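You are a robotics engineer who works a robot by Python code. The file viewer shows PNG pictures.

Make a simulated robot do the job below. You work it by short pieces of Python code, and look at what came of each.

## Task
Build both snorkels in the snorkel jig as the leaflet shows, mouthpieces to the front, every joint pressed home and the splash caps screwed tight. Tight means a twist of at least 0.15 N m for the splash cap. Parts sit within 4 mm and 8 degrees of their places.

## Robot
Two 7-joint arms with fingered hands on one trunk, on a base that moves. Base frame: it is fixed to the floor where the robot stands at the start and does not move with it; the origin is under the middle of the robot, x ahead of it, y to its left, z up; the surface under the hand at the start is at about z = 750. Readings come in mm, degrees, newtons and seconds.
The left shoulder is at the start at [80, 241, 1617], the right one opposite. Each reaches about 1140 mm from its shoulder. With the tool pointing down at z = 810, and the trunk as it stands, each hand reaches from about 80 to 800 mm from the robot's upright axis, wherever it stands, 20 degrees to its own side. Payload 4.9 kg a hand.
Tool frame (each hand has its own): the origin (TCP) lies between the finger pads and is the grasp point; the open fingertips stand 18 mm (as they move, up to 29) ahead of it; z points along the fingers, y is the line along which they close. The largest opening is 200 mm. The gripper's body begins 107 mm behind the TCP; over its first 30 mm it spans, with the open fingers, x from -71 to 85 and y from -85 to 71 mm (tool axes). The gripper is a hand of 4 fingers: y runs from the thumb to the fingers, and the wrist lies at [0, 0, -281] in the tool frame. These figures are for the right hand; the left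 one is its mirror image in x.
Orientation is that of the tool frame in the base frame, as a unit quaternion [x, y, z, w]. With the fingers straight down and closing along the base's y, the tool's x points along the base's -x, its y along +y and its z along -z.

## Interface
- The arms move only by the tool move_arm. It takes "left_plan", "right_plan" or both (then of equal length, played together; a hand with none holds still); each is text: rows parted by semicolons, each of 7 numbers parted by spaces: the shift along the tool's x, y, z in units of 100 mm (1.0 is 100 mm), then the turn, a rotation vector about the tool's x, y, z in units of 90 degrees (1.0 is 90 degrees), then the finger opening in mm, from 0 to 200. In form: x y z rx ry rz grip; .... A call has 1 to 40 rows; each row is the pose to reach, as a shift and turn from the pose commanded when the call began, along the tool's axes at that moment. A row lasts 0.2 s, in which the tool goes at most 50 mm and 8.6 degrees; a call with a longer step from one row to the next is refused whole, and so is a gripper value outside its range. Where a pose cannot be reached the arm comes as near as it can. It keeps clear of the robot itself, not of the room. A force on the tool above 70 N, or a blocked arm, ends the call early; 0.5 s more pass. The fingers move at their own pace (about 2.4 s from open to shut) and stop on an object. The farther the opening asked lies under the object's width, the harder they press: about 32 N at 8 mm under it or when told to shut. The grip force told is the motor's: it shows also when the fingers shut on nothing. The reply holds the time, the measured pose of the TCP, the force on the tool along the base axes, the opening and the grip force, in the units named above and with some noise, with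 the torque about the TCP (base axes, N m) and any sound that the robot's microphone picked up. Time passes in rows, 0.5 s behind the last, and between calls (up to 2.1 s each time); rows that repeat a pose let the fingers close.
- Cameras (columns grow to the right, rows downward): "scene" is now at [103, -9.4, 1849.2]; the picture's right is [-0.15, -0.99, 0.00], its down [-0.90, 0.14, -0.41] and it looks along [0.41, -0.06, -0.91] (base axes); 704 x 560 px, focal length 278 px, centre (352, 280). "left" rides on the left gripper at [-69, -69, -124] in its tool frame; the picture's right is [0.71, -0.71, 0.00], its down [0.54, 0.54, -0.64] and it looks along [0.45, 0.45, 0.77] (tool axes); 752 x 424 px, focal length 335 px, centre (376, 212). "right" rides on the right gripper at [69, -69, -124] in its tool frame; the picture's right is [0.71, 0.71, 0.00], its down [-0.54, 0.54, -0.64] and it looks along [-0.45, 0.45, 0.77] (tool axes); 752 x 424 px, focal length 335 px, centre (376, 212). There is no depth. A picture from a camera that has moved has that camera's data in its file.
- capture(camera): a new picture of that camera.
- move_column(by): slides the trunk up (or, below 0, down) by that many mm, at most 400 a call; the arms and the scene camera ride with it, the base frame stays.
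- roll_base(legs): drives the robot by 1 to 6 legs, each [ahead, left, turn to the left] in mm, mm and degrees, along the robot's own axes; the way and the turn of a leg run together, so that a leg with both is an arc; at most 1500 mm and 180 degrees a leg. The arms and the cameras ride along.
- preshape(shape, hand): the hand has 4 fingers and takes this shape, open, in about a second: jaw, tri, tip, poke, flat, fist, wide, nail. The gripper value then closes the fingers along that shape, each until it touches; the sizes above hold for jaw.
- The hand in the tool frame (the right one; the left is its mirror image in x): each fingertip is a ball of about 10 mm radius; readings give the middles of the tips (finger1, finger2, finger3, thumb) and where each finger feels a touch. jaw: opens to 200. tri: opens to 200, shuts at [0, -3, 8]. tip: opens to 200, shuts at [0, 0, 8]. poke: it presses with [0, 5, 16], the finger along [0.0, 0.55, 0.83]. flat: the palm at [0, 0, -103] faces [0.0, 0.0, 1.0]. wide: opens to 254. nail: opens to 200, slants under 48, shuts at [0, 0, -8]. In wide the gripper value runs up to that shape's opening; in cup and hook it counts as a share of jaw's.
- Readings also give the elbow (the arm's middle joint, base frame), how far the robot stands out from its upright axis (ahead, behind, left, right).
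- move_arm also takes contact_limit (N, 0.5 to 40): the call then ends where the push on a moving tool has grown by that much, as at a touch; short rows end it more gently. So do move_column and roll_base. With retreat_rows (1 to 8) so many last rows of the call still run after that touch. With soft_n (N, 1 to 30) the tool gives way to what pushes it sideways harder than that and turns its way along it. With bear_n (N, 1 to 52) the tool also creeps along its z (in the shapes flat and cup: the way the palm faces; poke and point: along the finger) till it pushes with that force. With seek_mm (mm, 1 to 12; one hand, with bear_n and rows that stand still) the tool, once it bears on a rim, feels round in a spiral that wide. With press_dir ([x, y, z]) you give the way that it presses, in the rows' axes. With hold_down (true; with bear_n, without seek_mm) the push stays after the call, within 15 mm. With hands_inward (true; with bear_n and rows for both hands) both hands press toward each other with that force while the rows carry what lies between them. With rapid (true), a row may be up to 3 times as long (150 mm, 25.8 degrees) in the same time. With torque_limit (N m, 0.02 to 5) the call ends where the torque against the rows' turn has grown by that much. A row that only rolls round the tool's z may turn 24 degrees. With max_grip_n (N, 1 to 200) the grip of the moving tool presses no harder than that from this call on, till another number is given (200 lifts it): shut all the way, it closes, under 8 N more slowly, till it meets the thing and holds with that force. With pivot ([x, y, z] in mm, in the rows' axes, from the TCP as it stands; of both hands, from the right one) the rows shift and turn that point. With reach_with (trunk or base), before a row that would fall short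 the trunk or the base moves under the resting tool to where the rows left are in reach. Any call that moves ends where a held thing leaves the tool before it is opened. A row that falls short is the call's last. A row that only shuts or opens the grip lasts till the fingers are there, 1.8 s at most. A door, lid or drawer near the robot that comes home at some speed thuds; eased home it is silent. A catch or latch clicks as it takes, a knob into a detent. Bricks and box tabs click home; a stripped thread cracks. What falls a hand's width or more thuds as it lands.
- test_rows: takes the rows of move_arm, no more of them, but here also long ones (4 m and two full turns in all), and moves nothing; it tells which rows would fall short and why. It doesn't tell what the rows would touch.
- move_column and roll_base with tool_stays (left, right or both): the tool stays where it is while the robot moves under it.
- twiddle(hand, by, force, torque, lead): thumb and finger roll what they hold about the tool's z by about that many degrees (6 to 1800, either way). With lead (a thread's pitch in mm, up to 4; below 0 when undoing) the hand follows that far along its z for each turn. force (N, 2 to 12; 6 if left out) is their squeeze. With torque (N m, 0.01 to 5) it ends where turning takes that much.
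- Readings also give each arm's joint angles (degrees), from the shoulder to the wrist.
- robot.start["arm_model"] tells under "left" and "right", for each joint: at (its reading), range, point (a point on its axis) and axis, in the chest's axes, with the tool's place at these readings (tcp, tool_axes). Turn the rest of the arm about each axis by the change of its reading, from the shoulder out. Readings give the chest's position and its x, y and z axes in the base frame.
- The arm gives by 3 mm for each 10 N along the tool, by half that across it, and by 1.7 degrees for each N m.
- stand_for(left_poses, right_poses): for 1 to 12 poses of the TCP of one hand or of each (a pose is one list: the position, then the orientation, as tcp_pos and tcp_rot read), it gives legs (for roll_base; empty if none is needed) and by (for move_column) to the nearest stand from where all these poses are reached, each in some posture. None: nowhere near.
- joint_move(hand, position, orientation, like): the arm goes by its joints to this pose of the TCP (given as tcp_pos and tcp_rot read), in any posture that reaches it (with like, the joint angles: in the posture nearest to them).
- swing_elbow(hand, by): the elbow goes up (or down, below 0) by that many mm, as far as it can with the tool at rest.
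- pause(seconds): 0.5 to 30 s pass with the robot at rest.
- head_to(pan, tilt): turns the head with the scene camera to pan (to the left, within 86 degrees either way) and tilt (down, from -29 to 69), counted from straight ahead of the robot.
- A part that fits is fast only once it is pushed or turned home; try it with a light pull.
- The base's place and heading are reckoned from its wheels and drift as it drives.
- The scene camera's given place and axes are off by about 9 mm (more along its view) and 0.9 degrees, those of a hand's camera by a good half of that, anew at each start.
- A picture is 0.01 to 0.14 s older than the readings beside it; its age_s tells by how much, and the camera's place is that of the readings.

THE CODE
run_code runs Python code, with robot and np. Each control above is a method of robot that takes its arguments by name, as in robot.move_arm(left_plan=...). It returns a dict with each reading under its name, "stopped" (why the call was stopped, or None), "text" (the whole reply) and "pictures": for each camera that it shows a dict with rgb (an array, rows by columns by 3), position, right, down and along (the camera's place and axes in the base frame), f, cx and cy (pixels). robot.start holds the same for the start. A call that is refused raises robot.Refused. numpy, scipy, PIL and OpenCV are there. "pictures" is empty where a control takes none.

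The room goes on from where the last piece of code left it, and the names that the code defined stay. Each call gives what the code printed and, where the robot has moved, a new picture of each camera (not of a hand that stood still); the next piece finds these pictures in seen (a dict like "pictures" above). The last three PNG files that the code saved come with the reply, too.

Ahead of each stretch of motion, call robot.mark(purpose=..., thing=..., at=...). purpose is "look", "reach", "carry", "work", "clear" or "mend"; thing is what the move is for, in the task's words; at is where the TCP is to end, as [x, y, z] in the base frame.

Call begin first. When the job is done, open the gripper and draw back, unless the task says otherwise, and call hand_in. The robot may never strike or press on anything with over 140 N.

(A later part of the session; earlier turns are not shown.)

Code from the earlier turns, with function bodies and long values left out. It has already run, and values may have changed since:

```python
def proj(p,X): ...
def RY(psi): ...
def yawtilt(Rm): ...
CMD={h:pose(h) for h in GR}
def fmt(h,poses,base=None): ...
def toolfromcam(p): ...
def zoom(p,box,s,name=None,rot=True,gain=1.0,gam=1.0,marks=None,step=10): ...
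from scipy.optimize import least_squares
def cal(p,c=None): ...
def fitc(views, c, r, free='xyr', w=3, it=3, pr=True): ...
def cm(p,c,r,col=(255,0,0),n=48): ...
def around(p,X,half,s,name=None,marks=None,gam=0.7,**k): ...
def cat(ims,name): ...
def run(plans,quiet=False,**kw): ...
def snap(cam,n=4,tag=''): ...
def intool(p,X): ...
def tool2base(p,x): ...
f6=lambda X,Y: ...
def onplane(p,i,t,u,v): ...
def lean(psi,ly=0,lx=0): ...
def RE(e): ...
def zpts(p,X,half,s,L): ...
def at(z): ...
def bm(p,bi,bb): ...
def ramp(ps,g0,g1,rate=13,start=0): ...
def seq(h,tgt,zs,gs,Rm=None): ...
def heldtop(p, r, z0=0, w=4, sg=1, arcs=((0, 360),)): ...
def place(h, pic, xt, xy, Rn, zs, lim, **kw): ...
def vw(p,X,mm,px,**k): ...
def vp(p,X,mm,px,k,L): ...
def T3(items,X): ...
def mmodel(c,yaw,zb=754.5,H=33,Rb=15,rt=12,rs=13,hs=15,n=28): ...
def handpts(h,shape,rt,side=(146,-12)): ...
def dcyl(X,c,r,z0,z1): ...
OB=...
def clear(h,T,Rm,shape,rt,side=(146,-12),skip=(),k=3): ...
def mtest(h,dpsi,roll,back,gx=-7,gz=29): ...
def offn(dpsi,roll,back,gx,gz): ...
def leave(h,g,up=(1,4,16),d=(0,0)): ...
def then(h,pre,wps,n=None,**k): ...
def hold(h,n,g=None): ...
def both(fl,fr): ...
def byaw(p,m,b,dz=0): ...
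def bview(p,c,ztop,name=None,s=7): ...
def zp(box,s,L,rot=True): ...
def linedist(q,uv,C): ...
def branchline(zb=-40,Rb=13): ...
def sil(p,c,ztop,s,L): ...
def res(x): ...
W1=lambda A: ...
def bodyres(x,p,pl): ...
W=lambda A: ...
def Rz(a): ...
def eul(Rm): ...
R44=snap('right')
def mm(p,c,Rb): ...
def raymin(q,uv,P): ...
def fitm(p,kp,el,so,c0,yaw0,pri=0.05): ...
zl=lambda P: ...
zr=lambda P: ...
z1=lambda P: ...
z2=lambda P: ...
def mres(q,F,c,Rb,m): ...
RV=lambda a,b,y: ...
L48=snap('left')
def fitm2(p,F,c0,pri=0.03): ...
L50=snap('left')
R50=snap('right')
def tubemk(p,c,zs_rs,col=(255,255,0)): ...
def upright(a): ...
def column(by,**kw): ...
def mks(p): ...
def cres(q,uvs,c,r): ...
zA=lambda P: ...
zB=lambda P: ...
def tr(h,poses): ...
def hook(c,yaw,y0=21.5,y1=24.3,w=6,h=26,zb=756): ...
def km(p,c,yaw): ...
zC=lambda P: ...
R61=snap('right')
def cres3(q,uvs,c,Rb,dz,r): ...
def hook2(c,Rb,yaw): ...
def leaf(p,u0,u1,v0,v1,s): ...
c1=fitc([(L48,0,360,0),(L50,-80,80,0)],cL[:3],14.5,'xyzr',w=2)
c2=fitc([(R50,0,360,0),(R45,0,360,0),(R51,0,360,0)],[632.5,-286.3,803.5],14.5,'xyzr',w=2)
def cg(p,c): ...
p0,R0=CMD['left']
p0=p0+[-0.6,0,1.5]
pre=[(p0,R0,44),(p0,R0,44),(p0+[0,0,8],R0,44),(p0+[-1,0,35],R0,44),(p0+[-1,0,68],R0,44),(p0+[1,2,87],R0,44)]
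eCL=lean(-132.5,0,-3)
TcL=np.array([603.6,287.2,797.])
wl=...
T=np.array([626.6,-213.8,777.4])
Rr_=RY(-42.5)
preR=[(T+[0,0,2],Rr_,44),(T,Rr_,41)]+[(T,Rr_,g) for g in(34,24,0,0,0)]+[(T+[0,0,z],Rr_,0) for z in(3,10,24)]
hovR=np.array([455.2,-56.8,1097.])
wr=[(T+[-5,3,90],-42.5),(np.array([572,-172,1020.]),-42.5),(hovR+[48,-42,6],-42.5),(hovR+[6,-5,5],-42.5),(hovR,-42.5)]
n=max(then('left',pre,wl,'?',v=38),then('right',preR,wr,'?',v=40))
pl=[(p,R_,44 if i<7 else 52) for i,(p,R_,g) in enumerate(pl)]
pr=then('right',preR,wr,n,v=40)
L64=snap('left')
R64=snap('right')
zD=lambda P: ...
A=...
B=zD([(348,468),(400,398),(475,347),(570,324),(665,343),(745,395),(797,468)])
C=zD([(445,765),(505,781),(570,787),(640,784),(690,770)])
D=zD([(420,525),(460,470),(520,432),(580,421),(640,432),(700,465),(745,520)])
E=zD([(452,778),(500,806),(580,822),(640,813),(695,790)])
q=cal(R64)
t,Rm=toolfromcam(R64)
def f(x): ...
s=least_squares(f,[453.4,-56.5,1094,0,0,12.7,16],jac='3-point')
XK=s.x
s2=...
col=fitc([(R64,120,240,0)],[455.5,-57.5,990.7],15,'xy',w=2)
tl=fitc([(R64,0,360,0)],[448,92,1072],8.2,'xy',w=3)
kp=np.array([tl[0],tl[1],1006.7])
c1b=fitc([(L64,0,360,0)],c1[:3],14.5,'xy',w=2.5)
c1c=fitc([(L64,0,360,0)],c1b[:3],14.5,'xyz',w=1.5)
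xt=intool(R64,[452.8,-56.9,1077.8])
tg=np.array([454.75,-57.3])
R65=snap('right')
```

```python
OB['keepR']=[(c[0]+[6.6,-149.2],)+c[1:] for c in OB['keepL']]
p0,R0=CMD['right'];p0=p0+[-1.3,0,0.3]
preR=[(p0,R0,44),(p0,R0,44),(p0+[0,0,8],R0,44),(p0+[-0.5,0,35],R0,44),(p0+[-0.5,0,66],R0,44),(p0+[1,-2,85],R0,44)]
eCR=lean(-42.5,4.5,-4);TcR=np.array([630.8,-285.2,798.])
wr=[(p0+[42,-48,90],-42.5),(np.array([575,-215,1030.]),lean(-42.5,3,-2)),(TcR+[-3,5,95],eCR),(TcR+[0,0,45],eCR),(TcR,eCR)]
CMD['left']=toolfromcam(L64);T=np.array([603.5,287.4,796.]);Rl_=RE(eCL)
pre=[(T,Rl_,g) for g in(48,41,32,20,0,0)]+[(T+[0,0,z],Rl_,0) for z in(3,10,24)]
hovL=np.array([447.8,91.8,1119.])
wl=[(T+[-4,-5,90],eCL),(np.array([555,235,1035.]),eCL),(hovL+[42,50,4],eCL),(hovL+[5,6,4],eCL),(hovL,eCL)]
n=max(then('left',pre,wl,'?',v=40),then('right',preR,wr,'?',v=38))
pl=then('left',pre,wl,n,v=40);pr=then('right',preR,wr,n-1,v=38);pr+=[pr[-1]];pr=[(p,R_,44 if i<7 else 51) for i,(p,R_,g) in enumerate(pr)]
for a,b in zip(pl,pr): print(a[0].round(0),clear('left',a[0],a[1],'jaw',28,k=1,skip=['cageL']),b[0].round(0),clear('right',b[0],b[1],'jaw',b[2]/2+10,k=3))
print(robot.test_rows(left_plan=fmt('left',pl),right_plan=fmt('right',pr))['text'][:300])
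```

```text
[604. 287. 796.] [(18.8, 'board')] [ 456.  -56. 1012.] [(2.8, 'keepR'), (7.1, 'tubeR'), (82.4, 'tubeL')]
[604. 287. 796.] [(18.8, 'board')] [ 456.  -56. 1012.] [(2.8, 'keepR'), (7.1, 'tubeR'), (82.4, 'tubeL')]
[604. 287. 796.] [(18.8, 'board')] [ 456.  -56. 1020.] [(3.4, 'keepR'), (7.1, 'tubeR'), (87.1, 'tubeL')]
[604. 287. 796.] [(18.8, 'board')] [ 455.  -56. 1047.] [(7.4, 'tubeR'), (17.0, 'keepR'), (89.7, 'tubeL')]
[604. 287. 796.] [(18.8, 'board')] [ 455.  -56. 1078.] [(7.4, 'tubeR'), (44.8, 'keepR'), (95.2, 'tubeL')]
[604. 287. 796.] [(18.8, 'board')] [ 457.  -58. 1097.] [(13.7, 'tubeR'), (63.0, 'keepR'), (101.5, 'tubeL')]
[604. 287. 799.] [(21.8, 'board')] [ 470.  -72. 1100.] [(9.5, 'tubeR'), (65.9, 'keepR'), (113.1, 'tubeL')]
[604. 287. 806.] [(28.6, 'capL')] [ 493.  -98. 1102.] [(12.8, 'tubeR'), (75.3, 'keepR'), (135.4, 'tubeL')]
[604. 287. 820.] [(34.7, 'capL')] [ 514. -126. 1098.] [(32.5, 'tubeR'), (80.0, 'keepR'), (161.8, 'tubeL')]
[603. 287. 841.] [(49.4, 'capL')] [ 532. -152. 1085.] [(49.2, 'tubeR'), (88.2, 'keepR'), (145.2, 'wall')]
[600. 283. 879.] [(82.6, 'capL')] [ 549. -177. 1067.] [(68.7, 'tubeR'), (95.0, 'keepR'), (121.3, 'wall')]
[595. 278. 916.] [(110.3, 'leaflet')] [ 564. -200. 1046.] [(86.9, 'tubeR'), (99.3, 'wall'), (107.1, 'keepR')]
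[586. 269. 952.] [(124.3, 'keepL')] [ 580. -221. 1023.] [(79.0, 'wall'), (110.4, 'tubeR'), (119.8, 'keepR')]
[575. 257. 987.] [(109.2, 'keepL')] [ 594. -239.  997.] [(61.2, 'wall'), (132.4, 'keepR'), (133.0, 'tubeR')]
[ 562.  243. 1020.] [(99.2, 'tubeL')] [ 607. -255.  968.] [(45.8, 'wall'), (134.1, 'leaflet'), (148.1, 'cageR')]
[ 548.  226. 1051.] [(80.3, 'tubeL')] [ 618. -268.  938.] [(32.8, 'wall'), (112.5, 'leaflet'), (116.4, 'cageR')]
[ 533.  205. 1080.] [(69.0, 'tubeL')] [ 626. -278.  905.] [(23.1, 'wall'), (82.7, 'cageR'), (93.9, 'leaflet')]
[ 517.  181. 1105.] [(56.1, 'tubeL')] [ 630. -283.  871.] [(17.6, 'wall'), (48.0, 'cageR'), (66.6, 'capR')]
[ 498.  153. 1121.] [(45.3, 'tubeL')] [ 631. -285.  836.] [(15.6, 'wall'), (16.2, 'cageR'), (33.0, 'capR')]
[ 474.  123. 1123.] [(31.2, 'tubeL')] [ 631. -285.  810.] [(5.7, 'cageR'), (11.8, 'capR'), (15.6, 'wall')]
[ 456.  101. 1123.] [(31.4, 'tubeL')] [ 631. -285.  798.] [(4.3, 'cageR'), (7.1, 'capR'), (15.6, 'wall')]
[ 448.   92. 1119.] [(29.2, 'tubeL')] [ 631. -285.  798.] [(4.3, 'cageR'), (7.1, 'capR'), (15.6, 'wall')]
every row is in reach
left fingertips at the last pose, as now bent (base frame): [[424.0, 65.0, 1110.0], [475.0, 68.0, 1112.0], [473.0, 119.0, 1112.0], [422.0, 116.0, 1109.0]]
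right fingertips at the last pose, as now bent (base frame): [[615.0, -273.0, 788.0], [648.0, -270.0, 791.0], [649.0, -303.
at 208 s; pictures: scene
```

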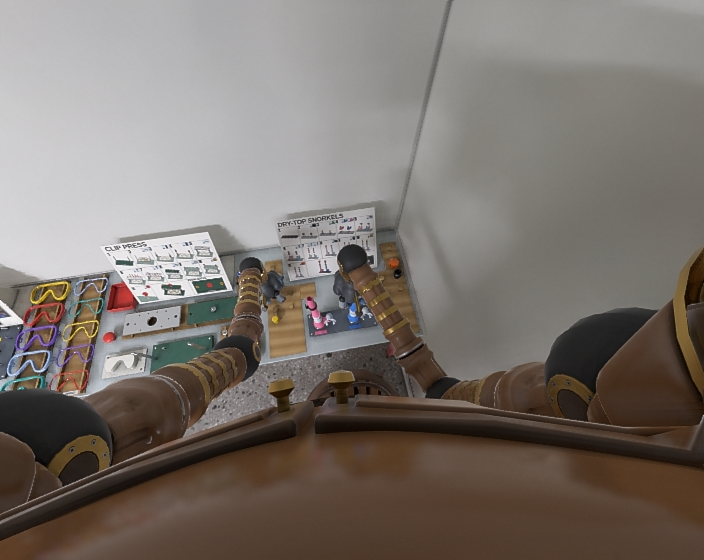

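```python
robot.mark(purpose='carry',thing='float cage',at=hovL.tolist())
r=run({'left':pl,'right':pr},max_grip_n=14)
L66=snap('left');R66=snap('right');print(r['stands out'])
zoom(L66,(315,75,435,245),7,'a.png',gam=0.45)
```

```text
left err [ 0.6  0.5 -0. ]
right err [ 1.2 -2.2  0.2]
t 213.4 stopped: None chest [5.2, -1.0, 1716.2]
left pos [ 448.4   92.3 1119. ] rpy [2.33, 2.08, -132.42] F [0.4, 0.4, 0.1] T [0.02, 0.03, -0.02] w 42.0 g 14.4
   tips [[-26.4, -0.3, 6.3], [0.4, 27.6, 5.2], [26.5, 0.4, 5.1], [0.4, -26.4, 5.6]] elbow [66.5, 237.8, 1267.7] q [-18.2, -7.1, -4.3, 121.5, -1.8, -111.3, -20.7]
right pos [ 632.  -287.4  798.2] rpy [-0.69, -6.23, -42.74] F [0.4, 1.0, 0.0] T [0.04, -0.03, 0.01] w 50.6 g 0.0
   tips [[34.7, -0.1, 7.3], [0.2, 35.3, 8.4], [-35.4, 0.1, 8.7], [0.0, -34.9, 7.9]] elbow [261.7, -252.6, 1307.2] q [5.4, 18.7, -5.3, 43.8, -3.6, -58.2, -45.6]
  * left_touch [[-19.7, 0.3, 5.6], [-0.2, 19.8, 5.8], [18.9, 0.0, 5.9], [-0.3, -18.8, 5.7]]
[699.0, 300.0, 339.0, 356.0]
at 213 s; pictures: scene, right, left, a.png
```

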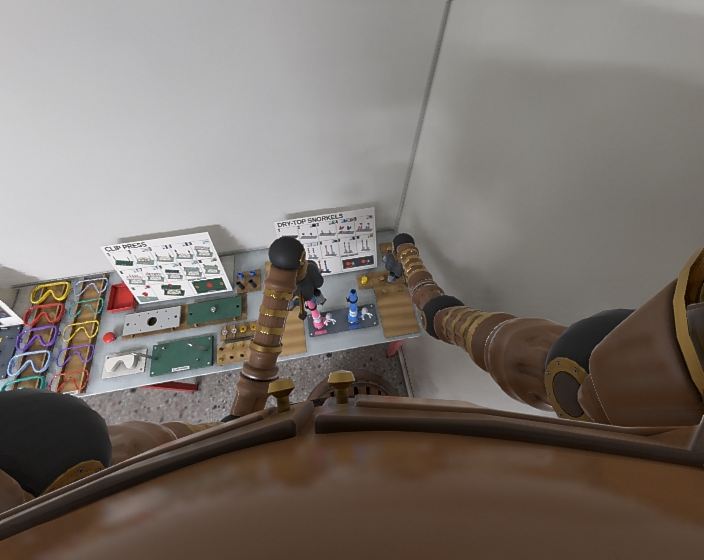

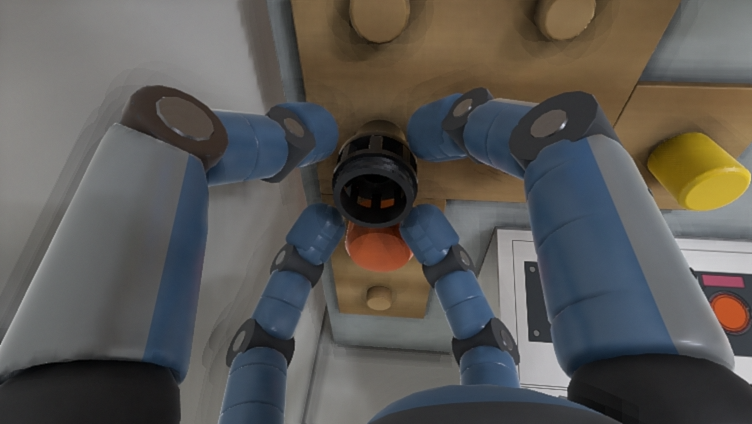

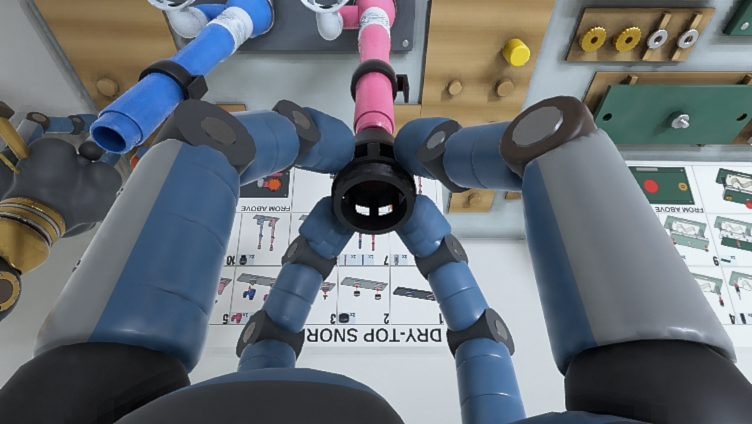

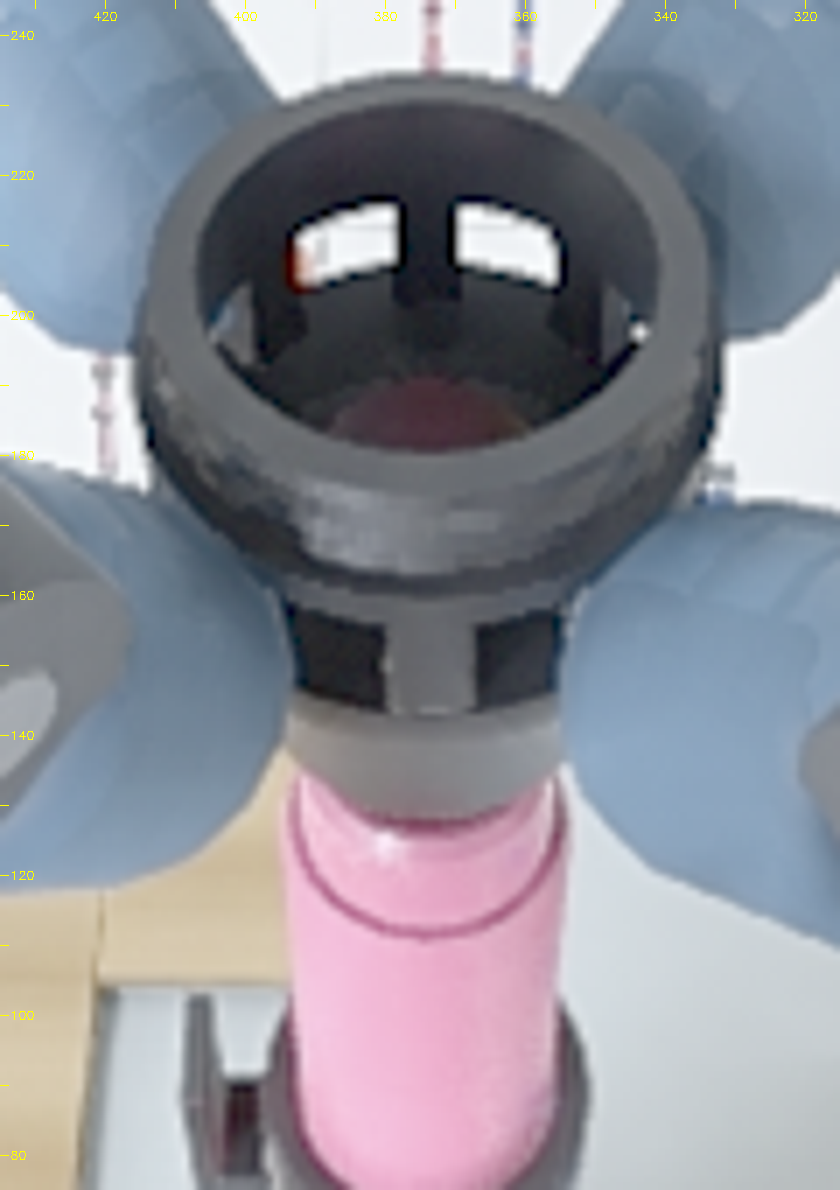

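```python
ta=fitc([(L64,0,360,0)],c1c[:3],14.5,'xyz',w=1.5);ba=fitc([(L64,140,220,0)],ta[:3]-[0,0,48],13.7,'xy',w=2.5)
tb=fitc([(L66,0,360,0)],tool2base(L66,[0,0,-9]),14.5,'xyz',w=3);print(intool(L66,tb))
zE=lambda P:np.array([435,245])-np.array(P)/7
Bc=zE([(300,765),(330,795),(375,816),(425,823),(475,816),(520,793),(552,765)]);Ec=zE([(296,850),(320,890),(370,924),(425,935),(480,925),(530,890),(560,845)])
q=cal(L66)
sb=least_squares(lambda x:cres(q,Bc,[*x,tb[2]-48],13.7),tb[:2],diff_step=1e-4);print(sb.x,sb.fun.round(1))
se=least_squares(lambda x:cres(q,Ec,[*x,1059.7],11.3),tb[:2],diff_step=1e-4);print(se.x,se.fun.round(1))
kp=fitc([(L66,110,250,0)],[448.3,91.8,990.7],16.2,'xy',w=2)
tR=fitc([(R66,0,360,0)],[631.8,-286,804],14.5,'xy',w=2.5);tR2=fitc([(R66,0,360,0)],tR[:3],14.5,'xyz',w=1.5);bR=fitc([(R66,140,220,0)],tR2[:3]-[0,0,48],13.7,'xy',w=2.5)
kb=np.array([455,-57.3,1006.7]);tbl=fitc([(L66,0,360,0)],[455,-57.3,1072],8.2,'xy',w=3);kb[:2]=tbl[:2]
cat([around(L64,ta[:3]-[0,0,20],62,5,gam=0.45,marks=[cm(L64,ta[:3],14.5),cm(L64,ba[:3],13.7,(0,255,0))]),around(R66,tR[:3]-[0,0,20],62,5,gam=0.45,marks=[cm(R66,tR2[:3],14.5),cm(R66,bR[:3],13.7,(0,255,0))]),around(L66,kb,44,7,gam=0.5,marks=[(proj(q,hook2(kb,np.eye(3),2.5)),(0,255,0),1.2),cm(L66,kb,16.2)])],'a.png')
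```

```text
circle [603.4  287.35 805.34  14.5 ] n 40 med 0.11
circle [604.31 287.63 757.34  13.7 ] n 40 med 0.1
circle [ 446.71   91.85 1131.13   14.5 ] n 39 med 0.17
[ -1.08  -0.48 -12.21]
[448.91826849  92.26149327] [ 1.  -0.  -0.5 -0.6 -0.5  0.2  0.8]
[448.89040437  92.23118672] [-0.4 -0.2  0.1  0.1  0.1  0.1 -0.6]
circle [448.46  92.84 990.7   16.2 ] n 40 med 0.23
circle [ 630.52 -286.55  804.     14.5 ] n 40 med 0.21
circle [ 629.79 -286.52  804.86   14.5 ] n 40 med 0.1
circle [ 630.68 -286.57  756.86   13.7 ] n 40 med 0.1
circle [ 454.81  -56.65 1072.      8.2 ] n 39 med 0.22
at 213 s; pictures: a.png
```

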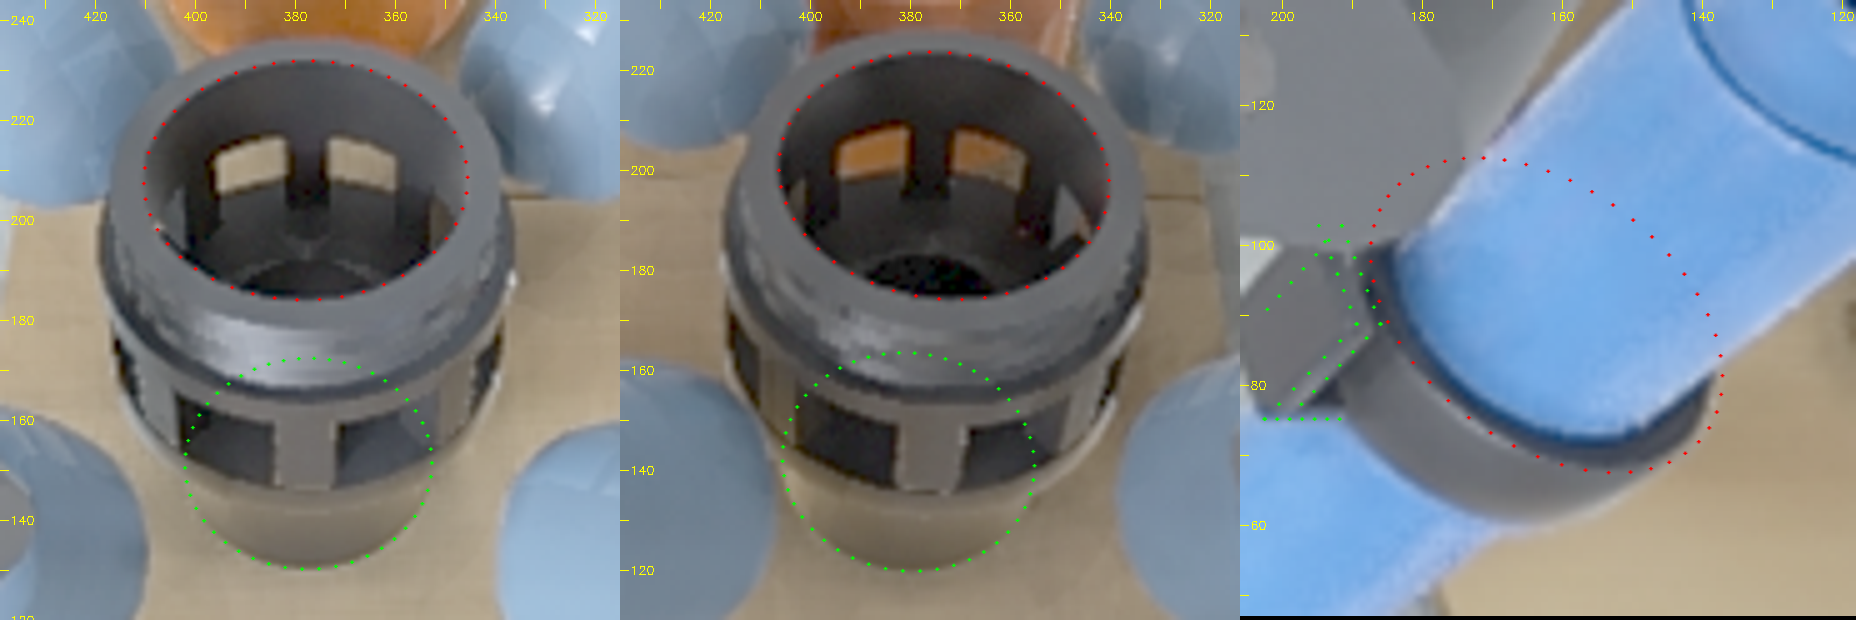

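```python
t,Rm=toolfromcam(L66);xt=intool(L66,[448.5,92.2,1082.5])
Rn=RV(0,1.2,0)@Rm;tg=np.array([448.7,92.3]);print(yawtilt(Rn))
robot.mark(purpose='work',thing='float cage',at=(np.r_[tg,1059.7]-Rn@xt).tolist())
r=place('left',L66,xt,tg,Rn,[1078,1075,1072,1068,1064,1060,1057,1054.5],14)
L67=snap('left');print(tool2base(L67,xt))
zoom(L67,(315,75,435,245),5,'a.png',gam=0.45)
```

```text
[   1.44    1.27 -132.45]
t 215.7 stopped: stopped in row 8 (left hand): the force on the tool changed by as much as was asked; the commanded pose now lies on the row's line, as far along as the tool got chest [5.0, -0.8, 1716.1]
left pos [ 449.2   91.3 1098.3] rpy [1.37, 1.45, -132.4] F [-0.4, 1.0, 3.9] T [0.02, 0.06, 0.02] w 42.6 g 14.2
   tips [[-26.4, -0.3, 6.3], [-0.4, 25.4, 5.3], [26.5, 0.4, 5.1], [0.4, -26.4, 5.6]] elbow [66.5, 237.8, 1267.7] q [-18.0, -7.0, -4.3, 118.4, -1.5, -109.4, -20.7]
  * left_touch [[-19.9, -0.1, 6.0], [-0.8, 20.2, 6.5], [18.0, -0.2, 5.0], [-0.3, -18.6, 6.1]]
  * heard snap
  * stopped in row 8 (left hand) the force on the tool changed by as much as was asked; the commanded pose now lies on the row's line, as far along as the tool got
['heard: snap', "stopped in row 8 (left hand): the force on the tool changed by as much as was asked; the commanded pose now lies on the row's line, as far along as the tool got"]
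[ 448.47810422   91.34722152 1061.78439553]
at 216 s; pictures: scene, left, a.png
```

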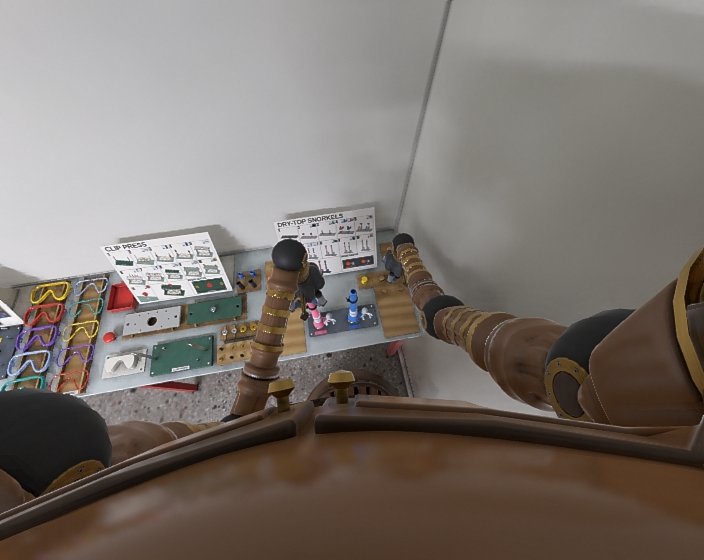

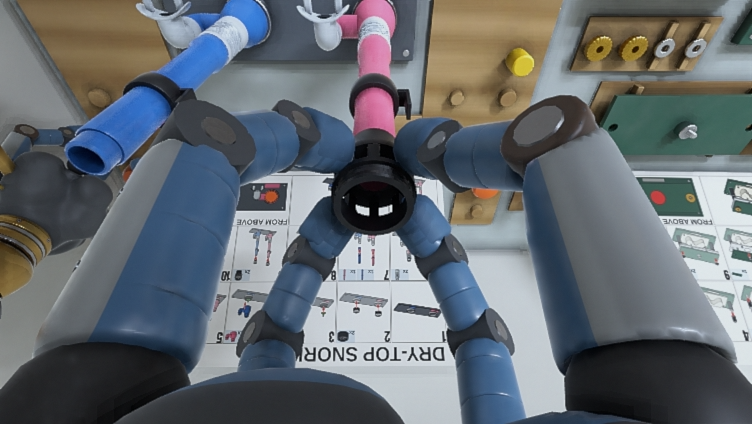

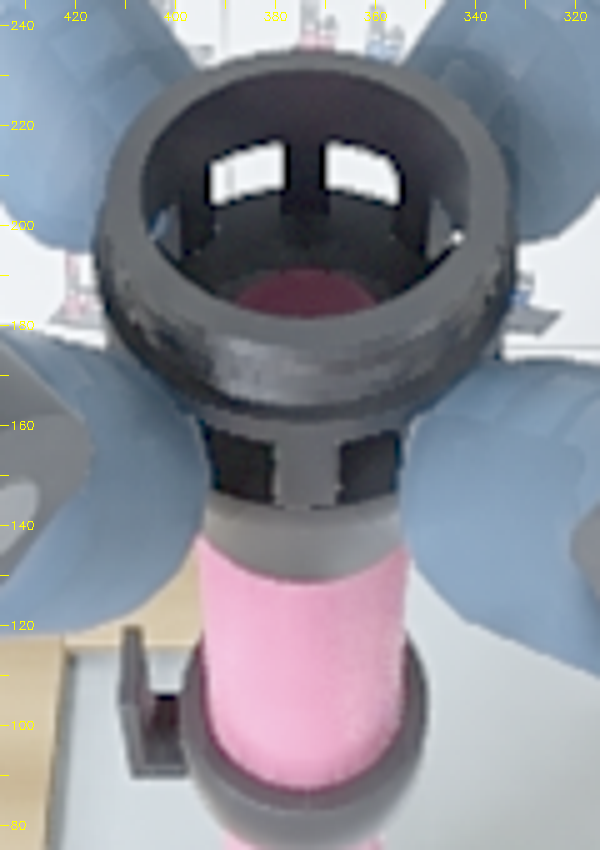

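```python
def fm(p,c,r=13,zt=787): return [cm(p,[c[0],c[1],zt],r-1.5),cm(p,[c[0],c[1],zt-1.5],r,(0,255,255),24),cm(p,[c[0],c[1],756],r,(0,255,0),24)]
fLc=OB['floatL'][0][0];fRc=OB['floatR'][0][0]
cat([around(L50,[489.7,280.9,772],48,5,gam=1.2,marks=fm(L50,fLc)),around(R66,[625,-132.3,772],60,4,gam=1,marks=fm(R66,fRc)),around(R50,[625,-132.3,772],30,8,gam=1,marks=fm(R50,fRc)),around(R44,[625,-132.3,772],30,8,gam=1,marks=fm(R44,fRc))],'a.png')
def cpm(p,c): return [cm(p,[c[0],c[1],785],19.5),cm(p,[c[0],c[1],780],23,(0,255,255),24),cm(p,[c[0],c[1],756],23,(0,255,0),24)]
cpL=OB['capL'][0][0];cpR=OB['capR'][0][0]
cat([around(L64,cpL-[0,0,14],48,5,gam=1,marks=cpm(L64,cpL)),around(L48,cpL-[0,0,14],30,8,gam=1,marks=cpm(L48,cpL)),around(R50,cpR-[0,0,14],30,8,gam=1,marks=cpm(R50,cpR)),around(R61,cpR-[0,0,14],48,5,gam=1,marks=cpm(R61,cpR))],'b.png')
```

```text
at 216 s; pictures: a.png, b.png
```

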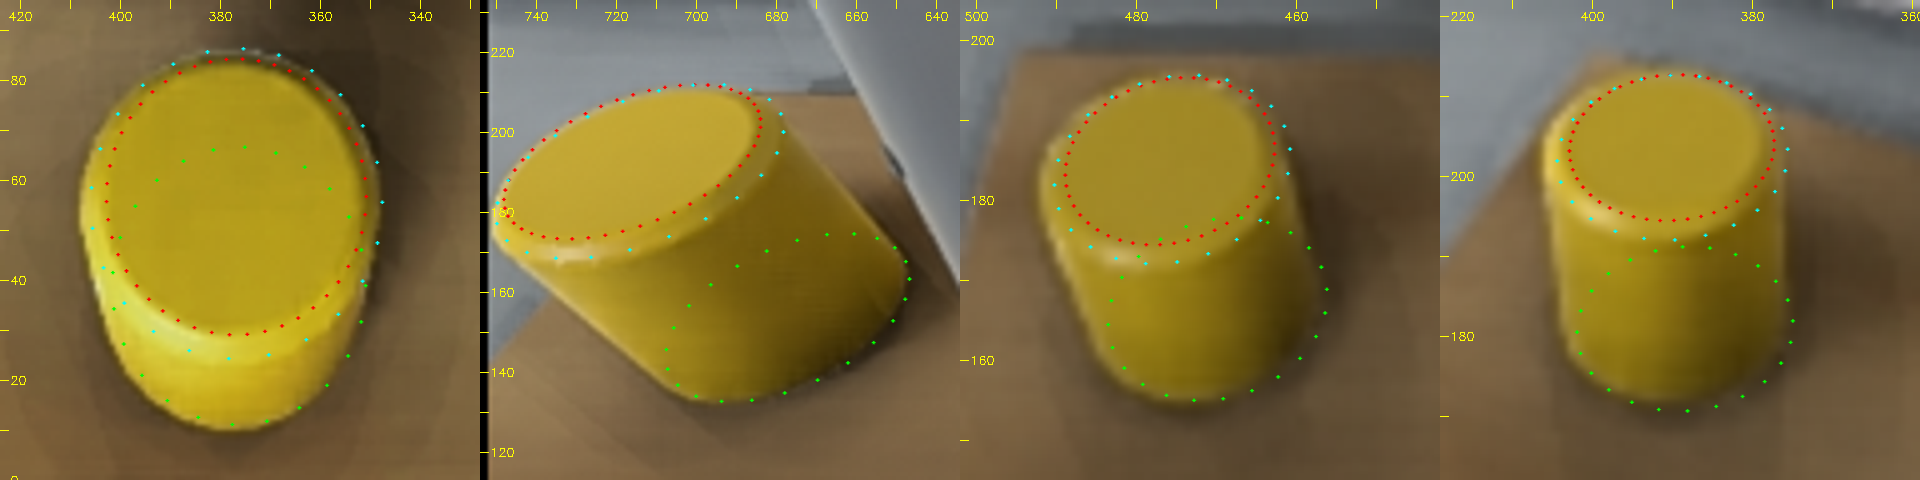

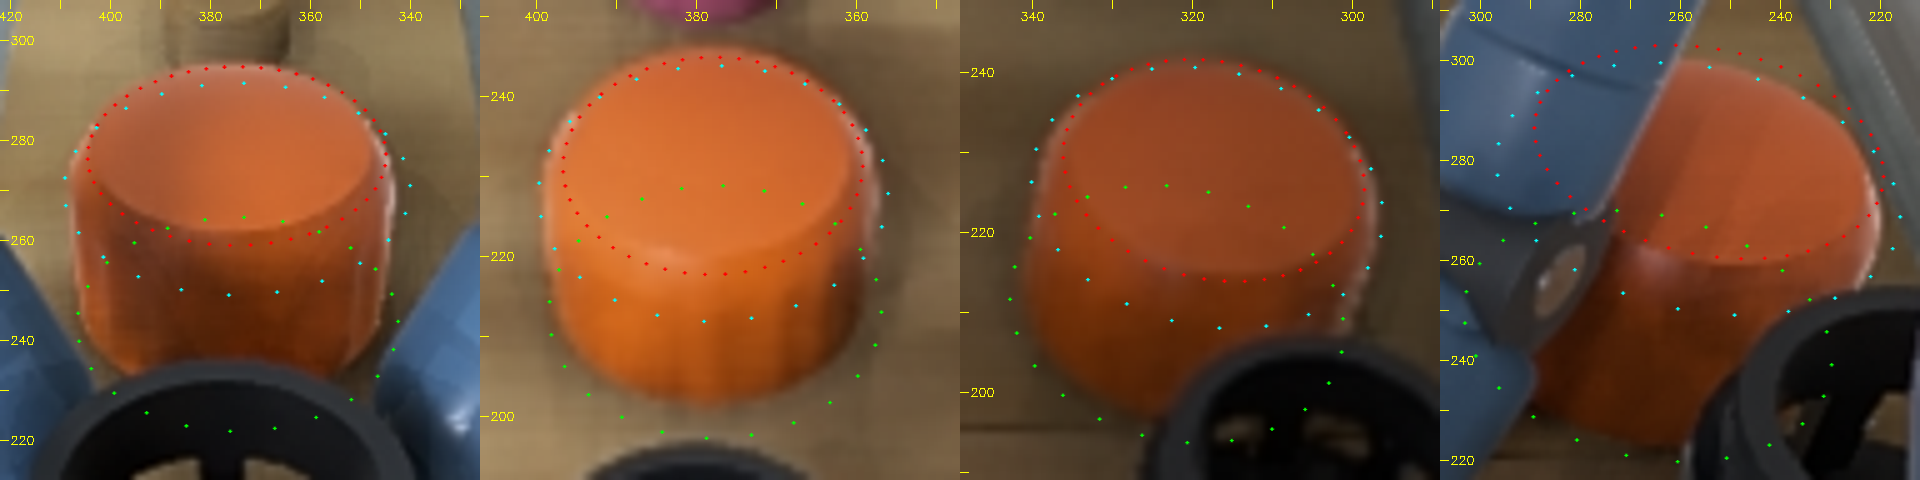

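```python
OB['cageL']=[(np.array([448.,92.]),19.6,1081,1099),(np.array([448.,92.]),18.2,1081,1110),(np.array([448.,92.]),14,1060,1085)]
p0,R0=CMD['left'];p0=p0+[0,0,1.0]
eFL=lean(-132.5,0,-7)
pre=[(p0,R0,52),(p0,R0,52),(p0+[0,0,10],RE(lean(-132.5,0,-3)),52),(p0+[-0.5,0,26],RE(lean(-132.5,0,-5)),52),(p0+[-0.5,4,38],RE(lean(-132.5,0,-6.5)),52)]
TflL=np.array([488.3,281.3,792.])
wl=[(p0+[8,60,42],eFL),(np.array([475,230,1050.]),eFL),(TflL+[0,-4,95],eFL),(TflL+[0,0,40],eFL),(TflL,eFL)]
CMD['right']=toolfromcam(R66);T=np.array([629.7,-285.9,796.5]);Rr_=RE(eCR)
preR=[(T,Rr_,g) for g in(47,41,32,20,0,0)]+[(T+[0,0,z],Rr_,0) for z in(3,10,24)]
hovR=np.array([454.4,-56.5,1118.5])
wr=[(T+[-4,7,90],eCR),(np.array([572,-218,1035.]),eCR),(hovR+[42,-52,4],eCR),(hovR+[5,-6,4],eCR),(hovR,eCR)]
n=max(then('left',pre,wl,'?',v=38),then('right',preR,wr,'?',v=40))
pl=then('left',pre,wl,n-3,v=38);pl+=[pl[-1]]*3;pl=[(p,R_,52 if i<8 else 44) for i,(p,R_,g) in enumerate(pl)];pr=then('right',preR,wr,n,v=40)
for a,b in zip(pl,pr): print(a[0].round(0),clear('left',a[0],a[1],'jaw',a[2]/2+10,k=2),b[0].round(0),clear('right',b[0],b[1],'jaw',28,k=2,skip=['cageR']))
tx=robot.test_rows(left_plan=fmt('left',pl),right_plan=fmt('right',pr))['text'];print(tx[:100])
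if tx.startswith('every'):
    robot.mark(purpose='carry',thing='float cage',at=hovR.tolist())
    r=run({'left':pl,'right':pr},max_grip_n=14)
    L68=snap('left');R68=snap('right')
    zoom(R68,(315,75,435,245),7,'a.png',gam=0.45)
```

```text
[ 449.   91. 1099.] [(3.3, 'cageL'), (17.0, 'tubeL')] [ 630. -286.  796.] [(9.5, 'capR'), (15.0, 'wall')]
[ 449.   91. 1099.] [(3.3, 'cageL'), (17.0, 'tubeL')] [ 630. -286.  796.] [(9.5, 'capR'), (15.0, 'wall')]
[ 449.   91. 1109.] [(3.2, 'cageL'), (23.7, 'tubeL')] [ 630. -286.  796.] [(9.5, 'capR'), (15.0, 'wall')]
[ 449.   91. 1125.] [(5.4, 'cageL'), (36.6, 'tubeL')] [ 630. -286.  796.] [(9.5, 'capR'), (15.0, 'wall')]
[ 449.   95. 1137.] [(11.0, 'cageL'), (47.3, 'tubeL')] [ 630. -286.  796.] [(9.5, 'capR'), (15.0, 'wall')]
[ 451.  113. 1140.] [(8.4, 'cageL'), (46.8, 'tubeL')] [ 630. -286.  796.] [(9.5, 'capR'), (15.0, 'wall')]
[ 456.  146. 1141.] [(13.3, 'cageL'), (50.4, 'tubeL')] [ 630. -286.  800.] [(10.2, 'capR'), (15.0, 'wall')]
[ 462.  176. 1131.] [(28.6, 'cageL'), (55.6, 'tubeL')] [ 630. -286.  806.] [(12.5, 'capR'), (15.0, 'wall')]
[ 467.  198. 1107.] [(39.4, 'cageL'), (59.3, 'tubeL')] [ 630. -286.  820.] [(15.0, 'wall'), (21.2, 'capR')]
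[ 471.  215. 1080.] [(49.3, 'cageL'), (62.9, 'tubeL')] [ 629. -285.  841.] [(16.2, 'wall'), (38.8, 'capR')]
[ 475.  230. 1051.] [(59.7, 'cageL'), (69.4, 'tubeL')] [ 627. -280.  878.] [(20.7, 'wall'), (74.5, 'capR')]
[ 479.  243. 1021.] [(65.7, 'cageL'), (75.6, 'keepL')] [ 621. -273.  914.] [(28.0, 'wall'), (106.1, 'leaflet')]
[482. 254. 990.] [(72.3, 'cageL'), (78.1, 'keepL')] [ 612. -263.  948.] [(39.1, 'wall'), (127.2, 'leaflet')]
[485. 264. 958.] [(81.8, 'cageL'), (85.8, 'keepL')] [ 599. -249.  980.] [(52.9, 'wall'), (144.7, 'keepR')]
[487. 271. 926.] [(86.6, 'keepL'), (89.5, 'cageL')] [ 585. -234. 1010.] [(69.3, 'wall'), (127.3, 'tubeR')]
[488. 276. 894.] [(82.9, 'floatL'), (89.5, 'keepL')] [ 570. -215. 1039.] [(88.2, 'wall'), (104.1, 'tubeR')]
[488. 280. 861.] [(51.4, 'floatL'), (82.2, 'board')] [ 555. -194. 1065.] [(84.5, 'tubeR'), (109.8, 'wall')]
[488. 281. 828.] [(21.7, 'floatL'), (49.3, 'board')] [ 539. -171. 1090.] [(71.5, 'tubeR'), (106.0, 'keepR')]
[488. 281. 804.] [(7.6, 'floatL'), (24.6, 'board')] [ 522. -145. 1110.] [(56.0, 'tubeR'), (102.9, 'keepR')]
[488. 281. 792.] [(7.0, 'floatL'), (13.1, 'board')] [ 502. -116. 1122.] [(42.9, 'tubeR'), (97.3, 'keepR')]
[488. 281. 792.] [(7.0, 'floatL'), (13.1, 'board')] [ 480.  -87. 1122.] [(28.8, 'tubeR'), (89.3, 'keepR')]
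[488. 281. 792.] [(7.0, 'floatL'), (13.1, 'board')] [ 462.  -66. 1122.] [(29.0, 'tubeR'), (84.8, 'keepR')]
[488. 281. 792.] [(7.0, 'floatL'), (13.1, 'board')] [ 454.  -56. 1118.] [(28.1, 'tubeR'), (81.0, 'keepR')]
every row is in reach
left fingertips at the last pose, as now bent (base frame): [[471.0, 261.0, 78
left err [ 1.7  1.  -1.1]
right err [-0.7  2.4 -0.2]
t 222.3 stopped: None chest [4.9, 1.7, 1717.2]
left pos [490.  282.3 790.9] rpy [5.23, 4.38, -132.25] F [0.1, 0.2, -0.1] T [0.0, -0.01, 0.01] w 43.7 g 0.0
   tips [[-31.1, -1.0, 8.2], [-0.3, 31.8, 8.1], [31.5, -0.3, 7.8], [0.2, -31.9, 8.1]] elbow [92.6, 249.5, 1269.4] q [-7.2, -4.0, 12.3, 71.3, 2.0, -60.5, -48.4]
right pos [ 453.7  -54.1 1118.3] rpy [-0.77, -6.18, -42.73] F [0.4, -0.5, -0.2] T [0.02, 0.0, 0.03] w 43.6 g 13.7
   tips [[27.3, 0.0, 6.2], [0.1, 26.3, 5.2], [-25.6, 0.2, 6.4], [-0.3, -27.3, 6.0]] elbow [88.5, -222.9, 1270.6] q [-10.0, -3.6, -19.8, 117.3, -7.9, -112.5, -20.5]
  * right_touch [[20.5, -0.4, 5.9], [-0.1, 19.1, 5.1], [-19.5, -0.3, 4.5], [0.3, -20.3, 6.1]]
at 222 s; pictures: scene, right, left, a.png
```

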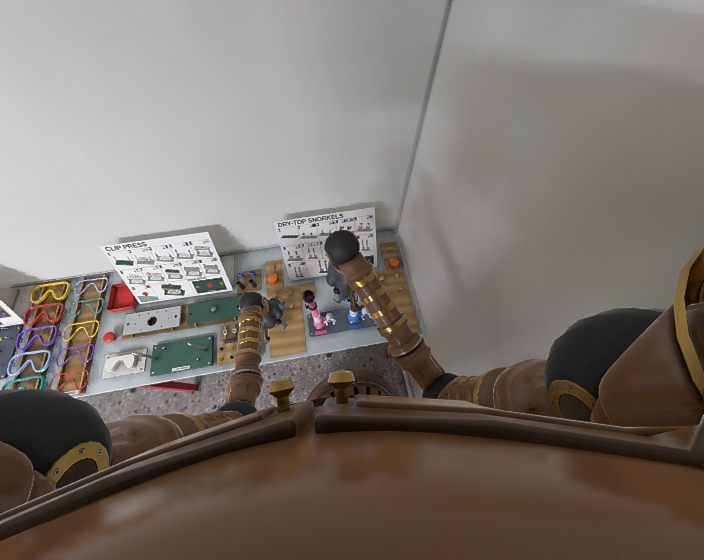

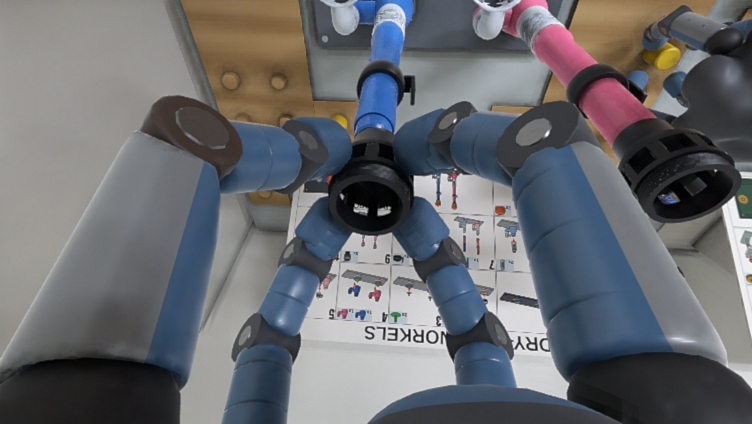

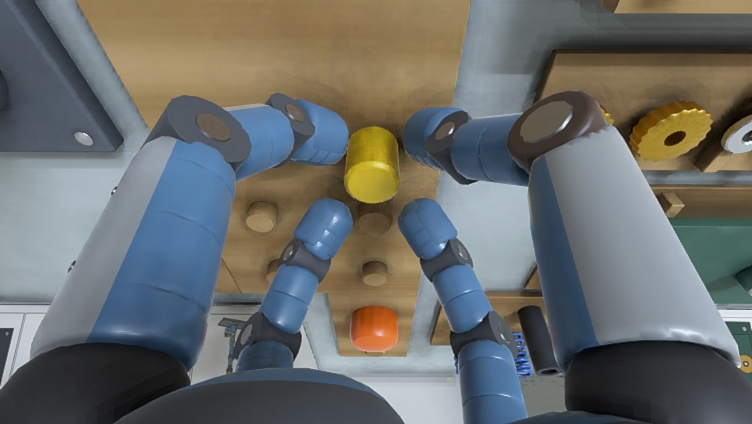

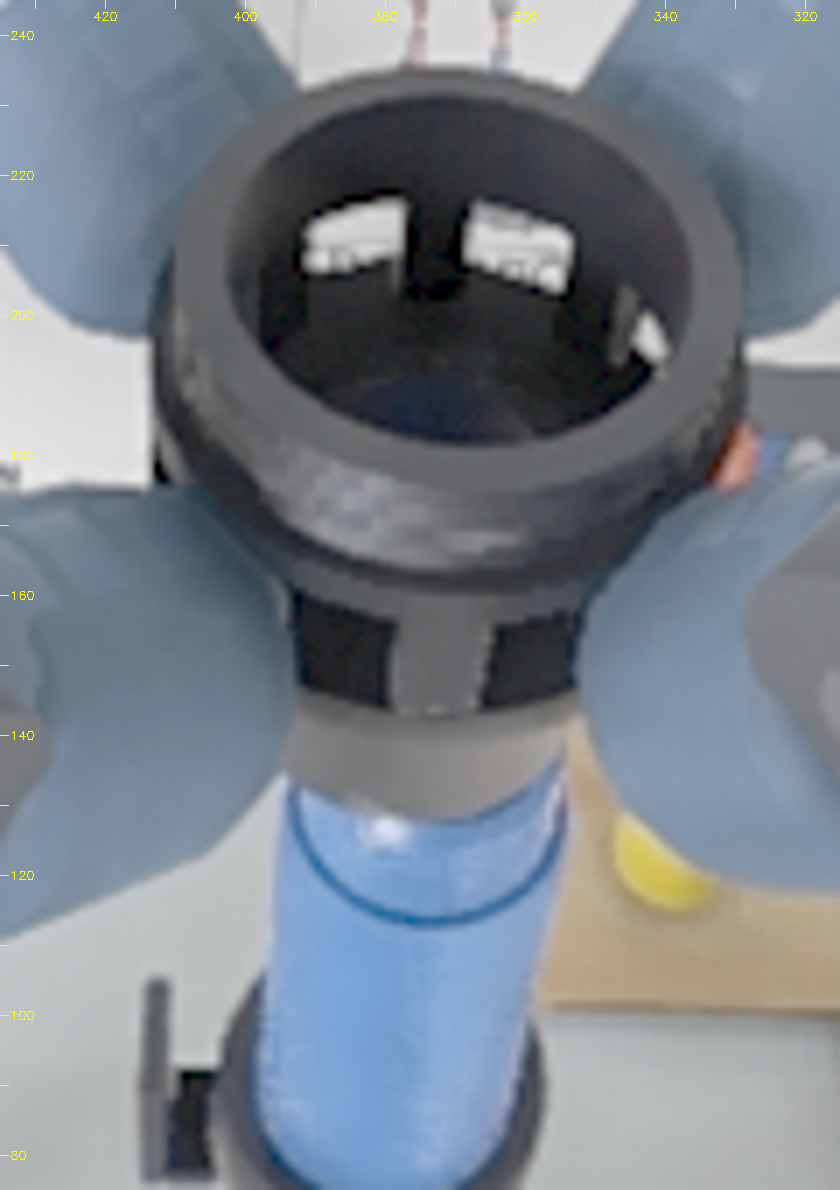

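```python
tb=fitc([(R68,0,360,0)],tool2base(R68,[0,-1,-11]),14.5,'xyz',w=3);print(intool(R68,tb))
Bc=zE([(290,772),(330,797),(380,815),(425,821),(475,815),(520,792),(560,752)]);Ec=zE([(294,820),(315,868),(365,908),(430,923),(490,912),(535,878),(562,825)])
q=cal(R68)
sb=least_squares(lambda x:cres(q,Bc,[*x,tb[2]-48],13.7),tb[:2],diff_step=1e-4);print(sb.x,sb.fun.round(1))
se=least_squares(lambda x:cres(q,Ec,[*x,1059.7],11.3),tb[:2],diff_step=1e-4);print(se.x,se.fun.round(1))
cgl=fitc([(R68,0,360,0)],[448,92,1109.5],14.5,'xyz',w=3)
fo=fitc([(L68,-75,75,0)],[489.7,281.3,785.5],13.3,'xy',w=3);fb=fitc([(L68,120,240,0)],[489.7,281.3,756.5],13.3,'xy',w=3)
around(L68,[489.7,281.3,772],48,8,'a.png',gam=1.2,marks=[cm(L68,fo[:3],13.3),cm(L68,fb[:3],13.3,(0,255,0)),cm(L68,fo[:3]+[0,0,1.5],11.6,(0,0,255))])
```

```text
circle [ 451.79  -54.43 1129.58   14.5 ] n 39 med 0.19
[ -0.09  -1.7  -11.3 ]
[454.53348145 -54.98258846] [ 0.2  0.3  0.1 -0.3 -0.4  0.   0.4]
[455.45223477 -57.88398389] [-0.1 -0.2 -0.   0.1  0.   0.1 -0.3]
circle [ 445.49   87.21 1113.52   14.5 ] n 21 med 0.39
circle [489.44 281.09 785.5   13.3 ] n 39 med 0.11
circle [490.08 281.29 756.5   13.3 ] n 40 med 0.2
at 222 s; pictures: a.png
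```

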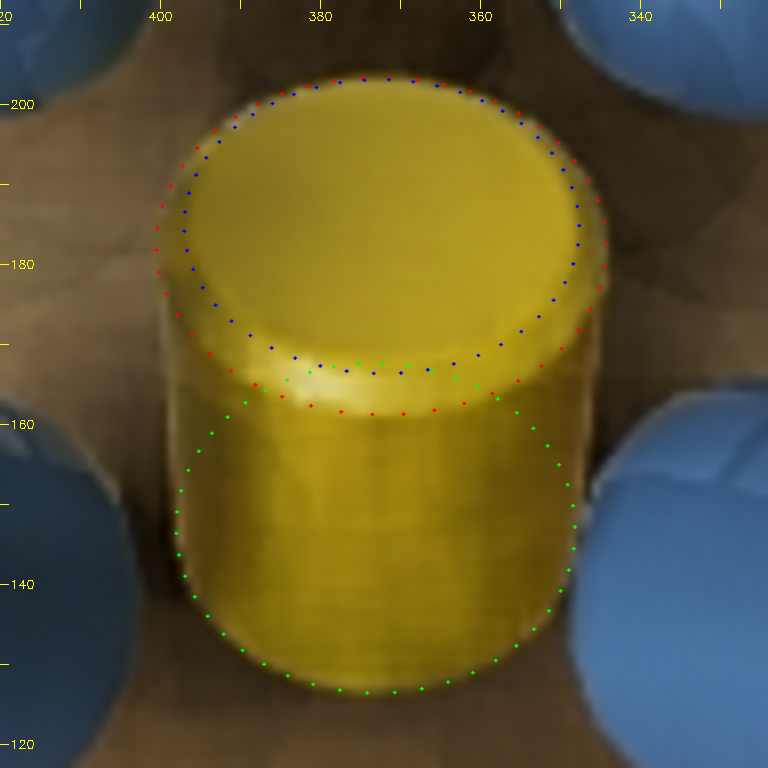

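```python
t,Rm=toolfromcam(R68);xt=intool(R68,[454.2,-55.0,1081.2])
Rn=RV(0.6,1.6,0)@Rm;tg=np.array([455.2,-57.7]);print(yawtilt(Rn))
robot.mark(purpose='work',thing='float cage',at=(np.r_[tg,1059.7]-Rn@xt).tolist())
r=place('right',R68,xt,tg,Rn,[1078,1076,1074,1071,1068,1064,1060,1057,1054.5],14)
R69=snap('right');print(tool2base(R69,xt))
zoom(R69,(315,75,435,245),5,'a.png',gam=0.45)
```

```text
[ -1.42  -4.6  -42.67]
t 224.8 stopped: stopped in row 9 (right hand): the force on the tool changed by as much as was asked; the commanded pose now lies on the row's line, as far along as the tool got chest [4.8, 1.6, 1717.0]
right pos [ 456.9  -56.7 1099.2] rpy [-1.36, -4.51, -42.65] F [-0.5, 0.0, 2.3] T [-0.01, 0.01, 0.02] w 43.8 g 13.6
   tips [[27.3, 0.0, 6.2], [0.1, 26.3, 5.2], [-25.6, 0.2, 6.4], [-0.3, -27.3, 6.0]] elbow [91.3, -224.4, 1266.9] q [-9.4, -3.5, -19.0, 114.6, -6.3, -111.0, -21.1]
  * right_touch [[20.3, 0.4, 5.8], [0.6, 18.9, 4.6], [-19.0, 0.0, 5.1], [-0.5, -19.9, 6.1]]
  * heard snap
  * stopped in row 9 (right hand) the force on the tool changed by as much as was asked; the commanded pose now lies on the row's line, as far along as the tool got
['heard: snap', "stopped in row 9 (right hand): the force on the tool changed by as much as was asked; the commanded pose now lies on the row's line, as far along as the tool got"]
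[ 456.42233601  -57.20007769 1062.03172155]
at 225 s; pictures: scene, right, a.png
```

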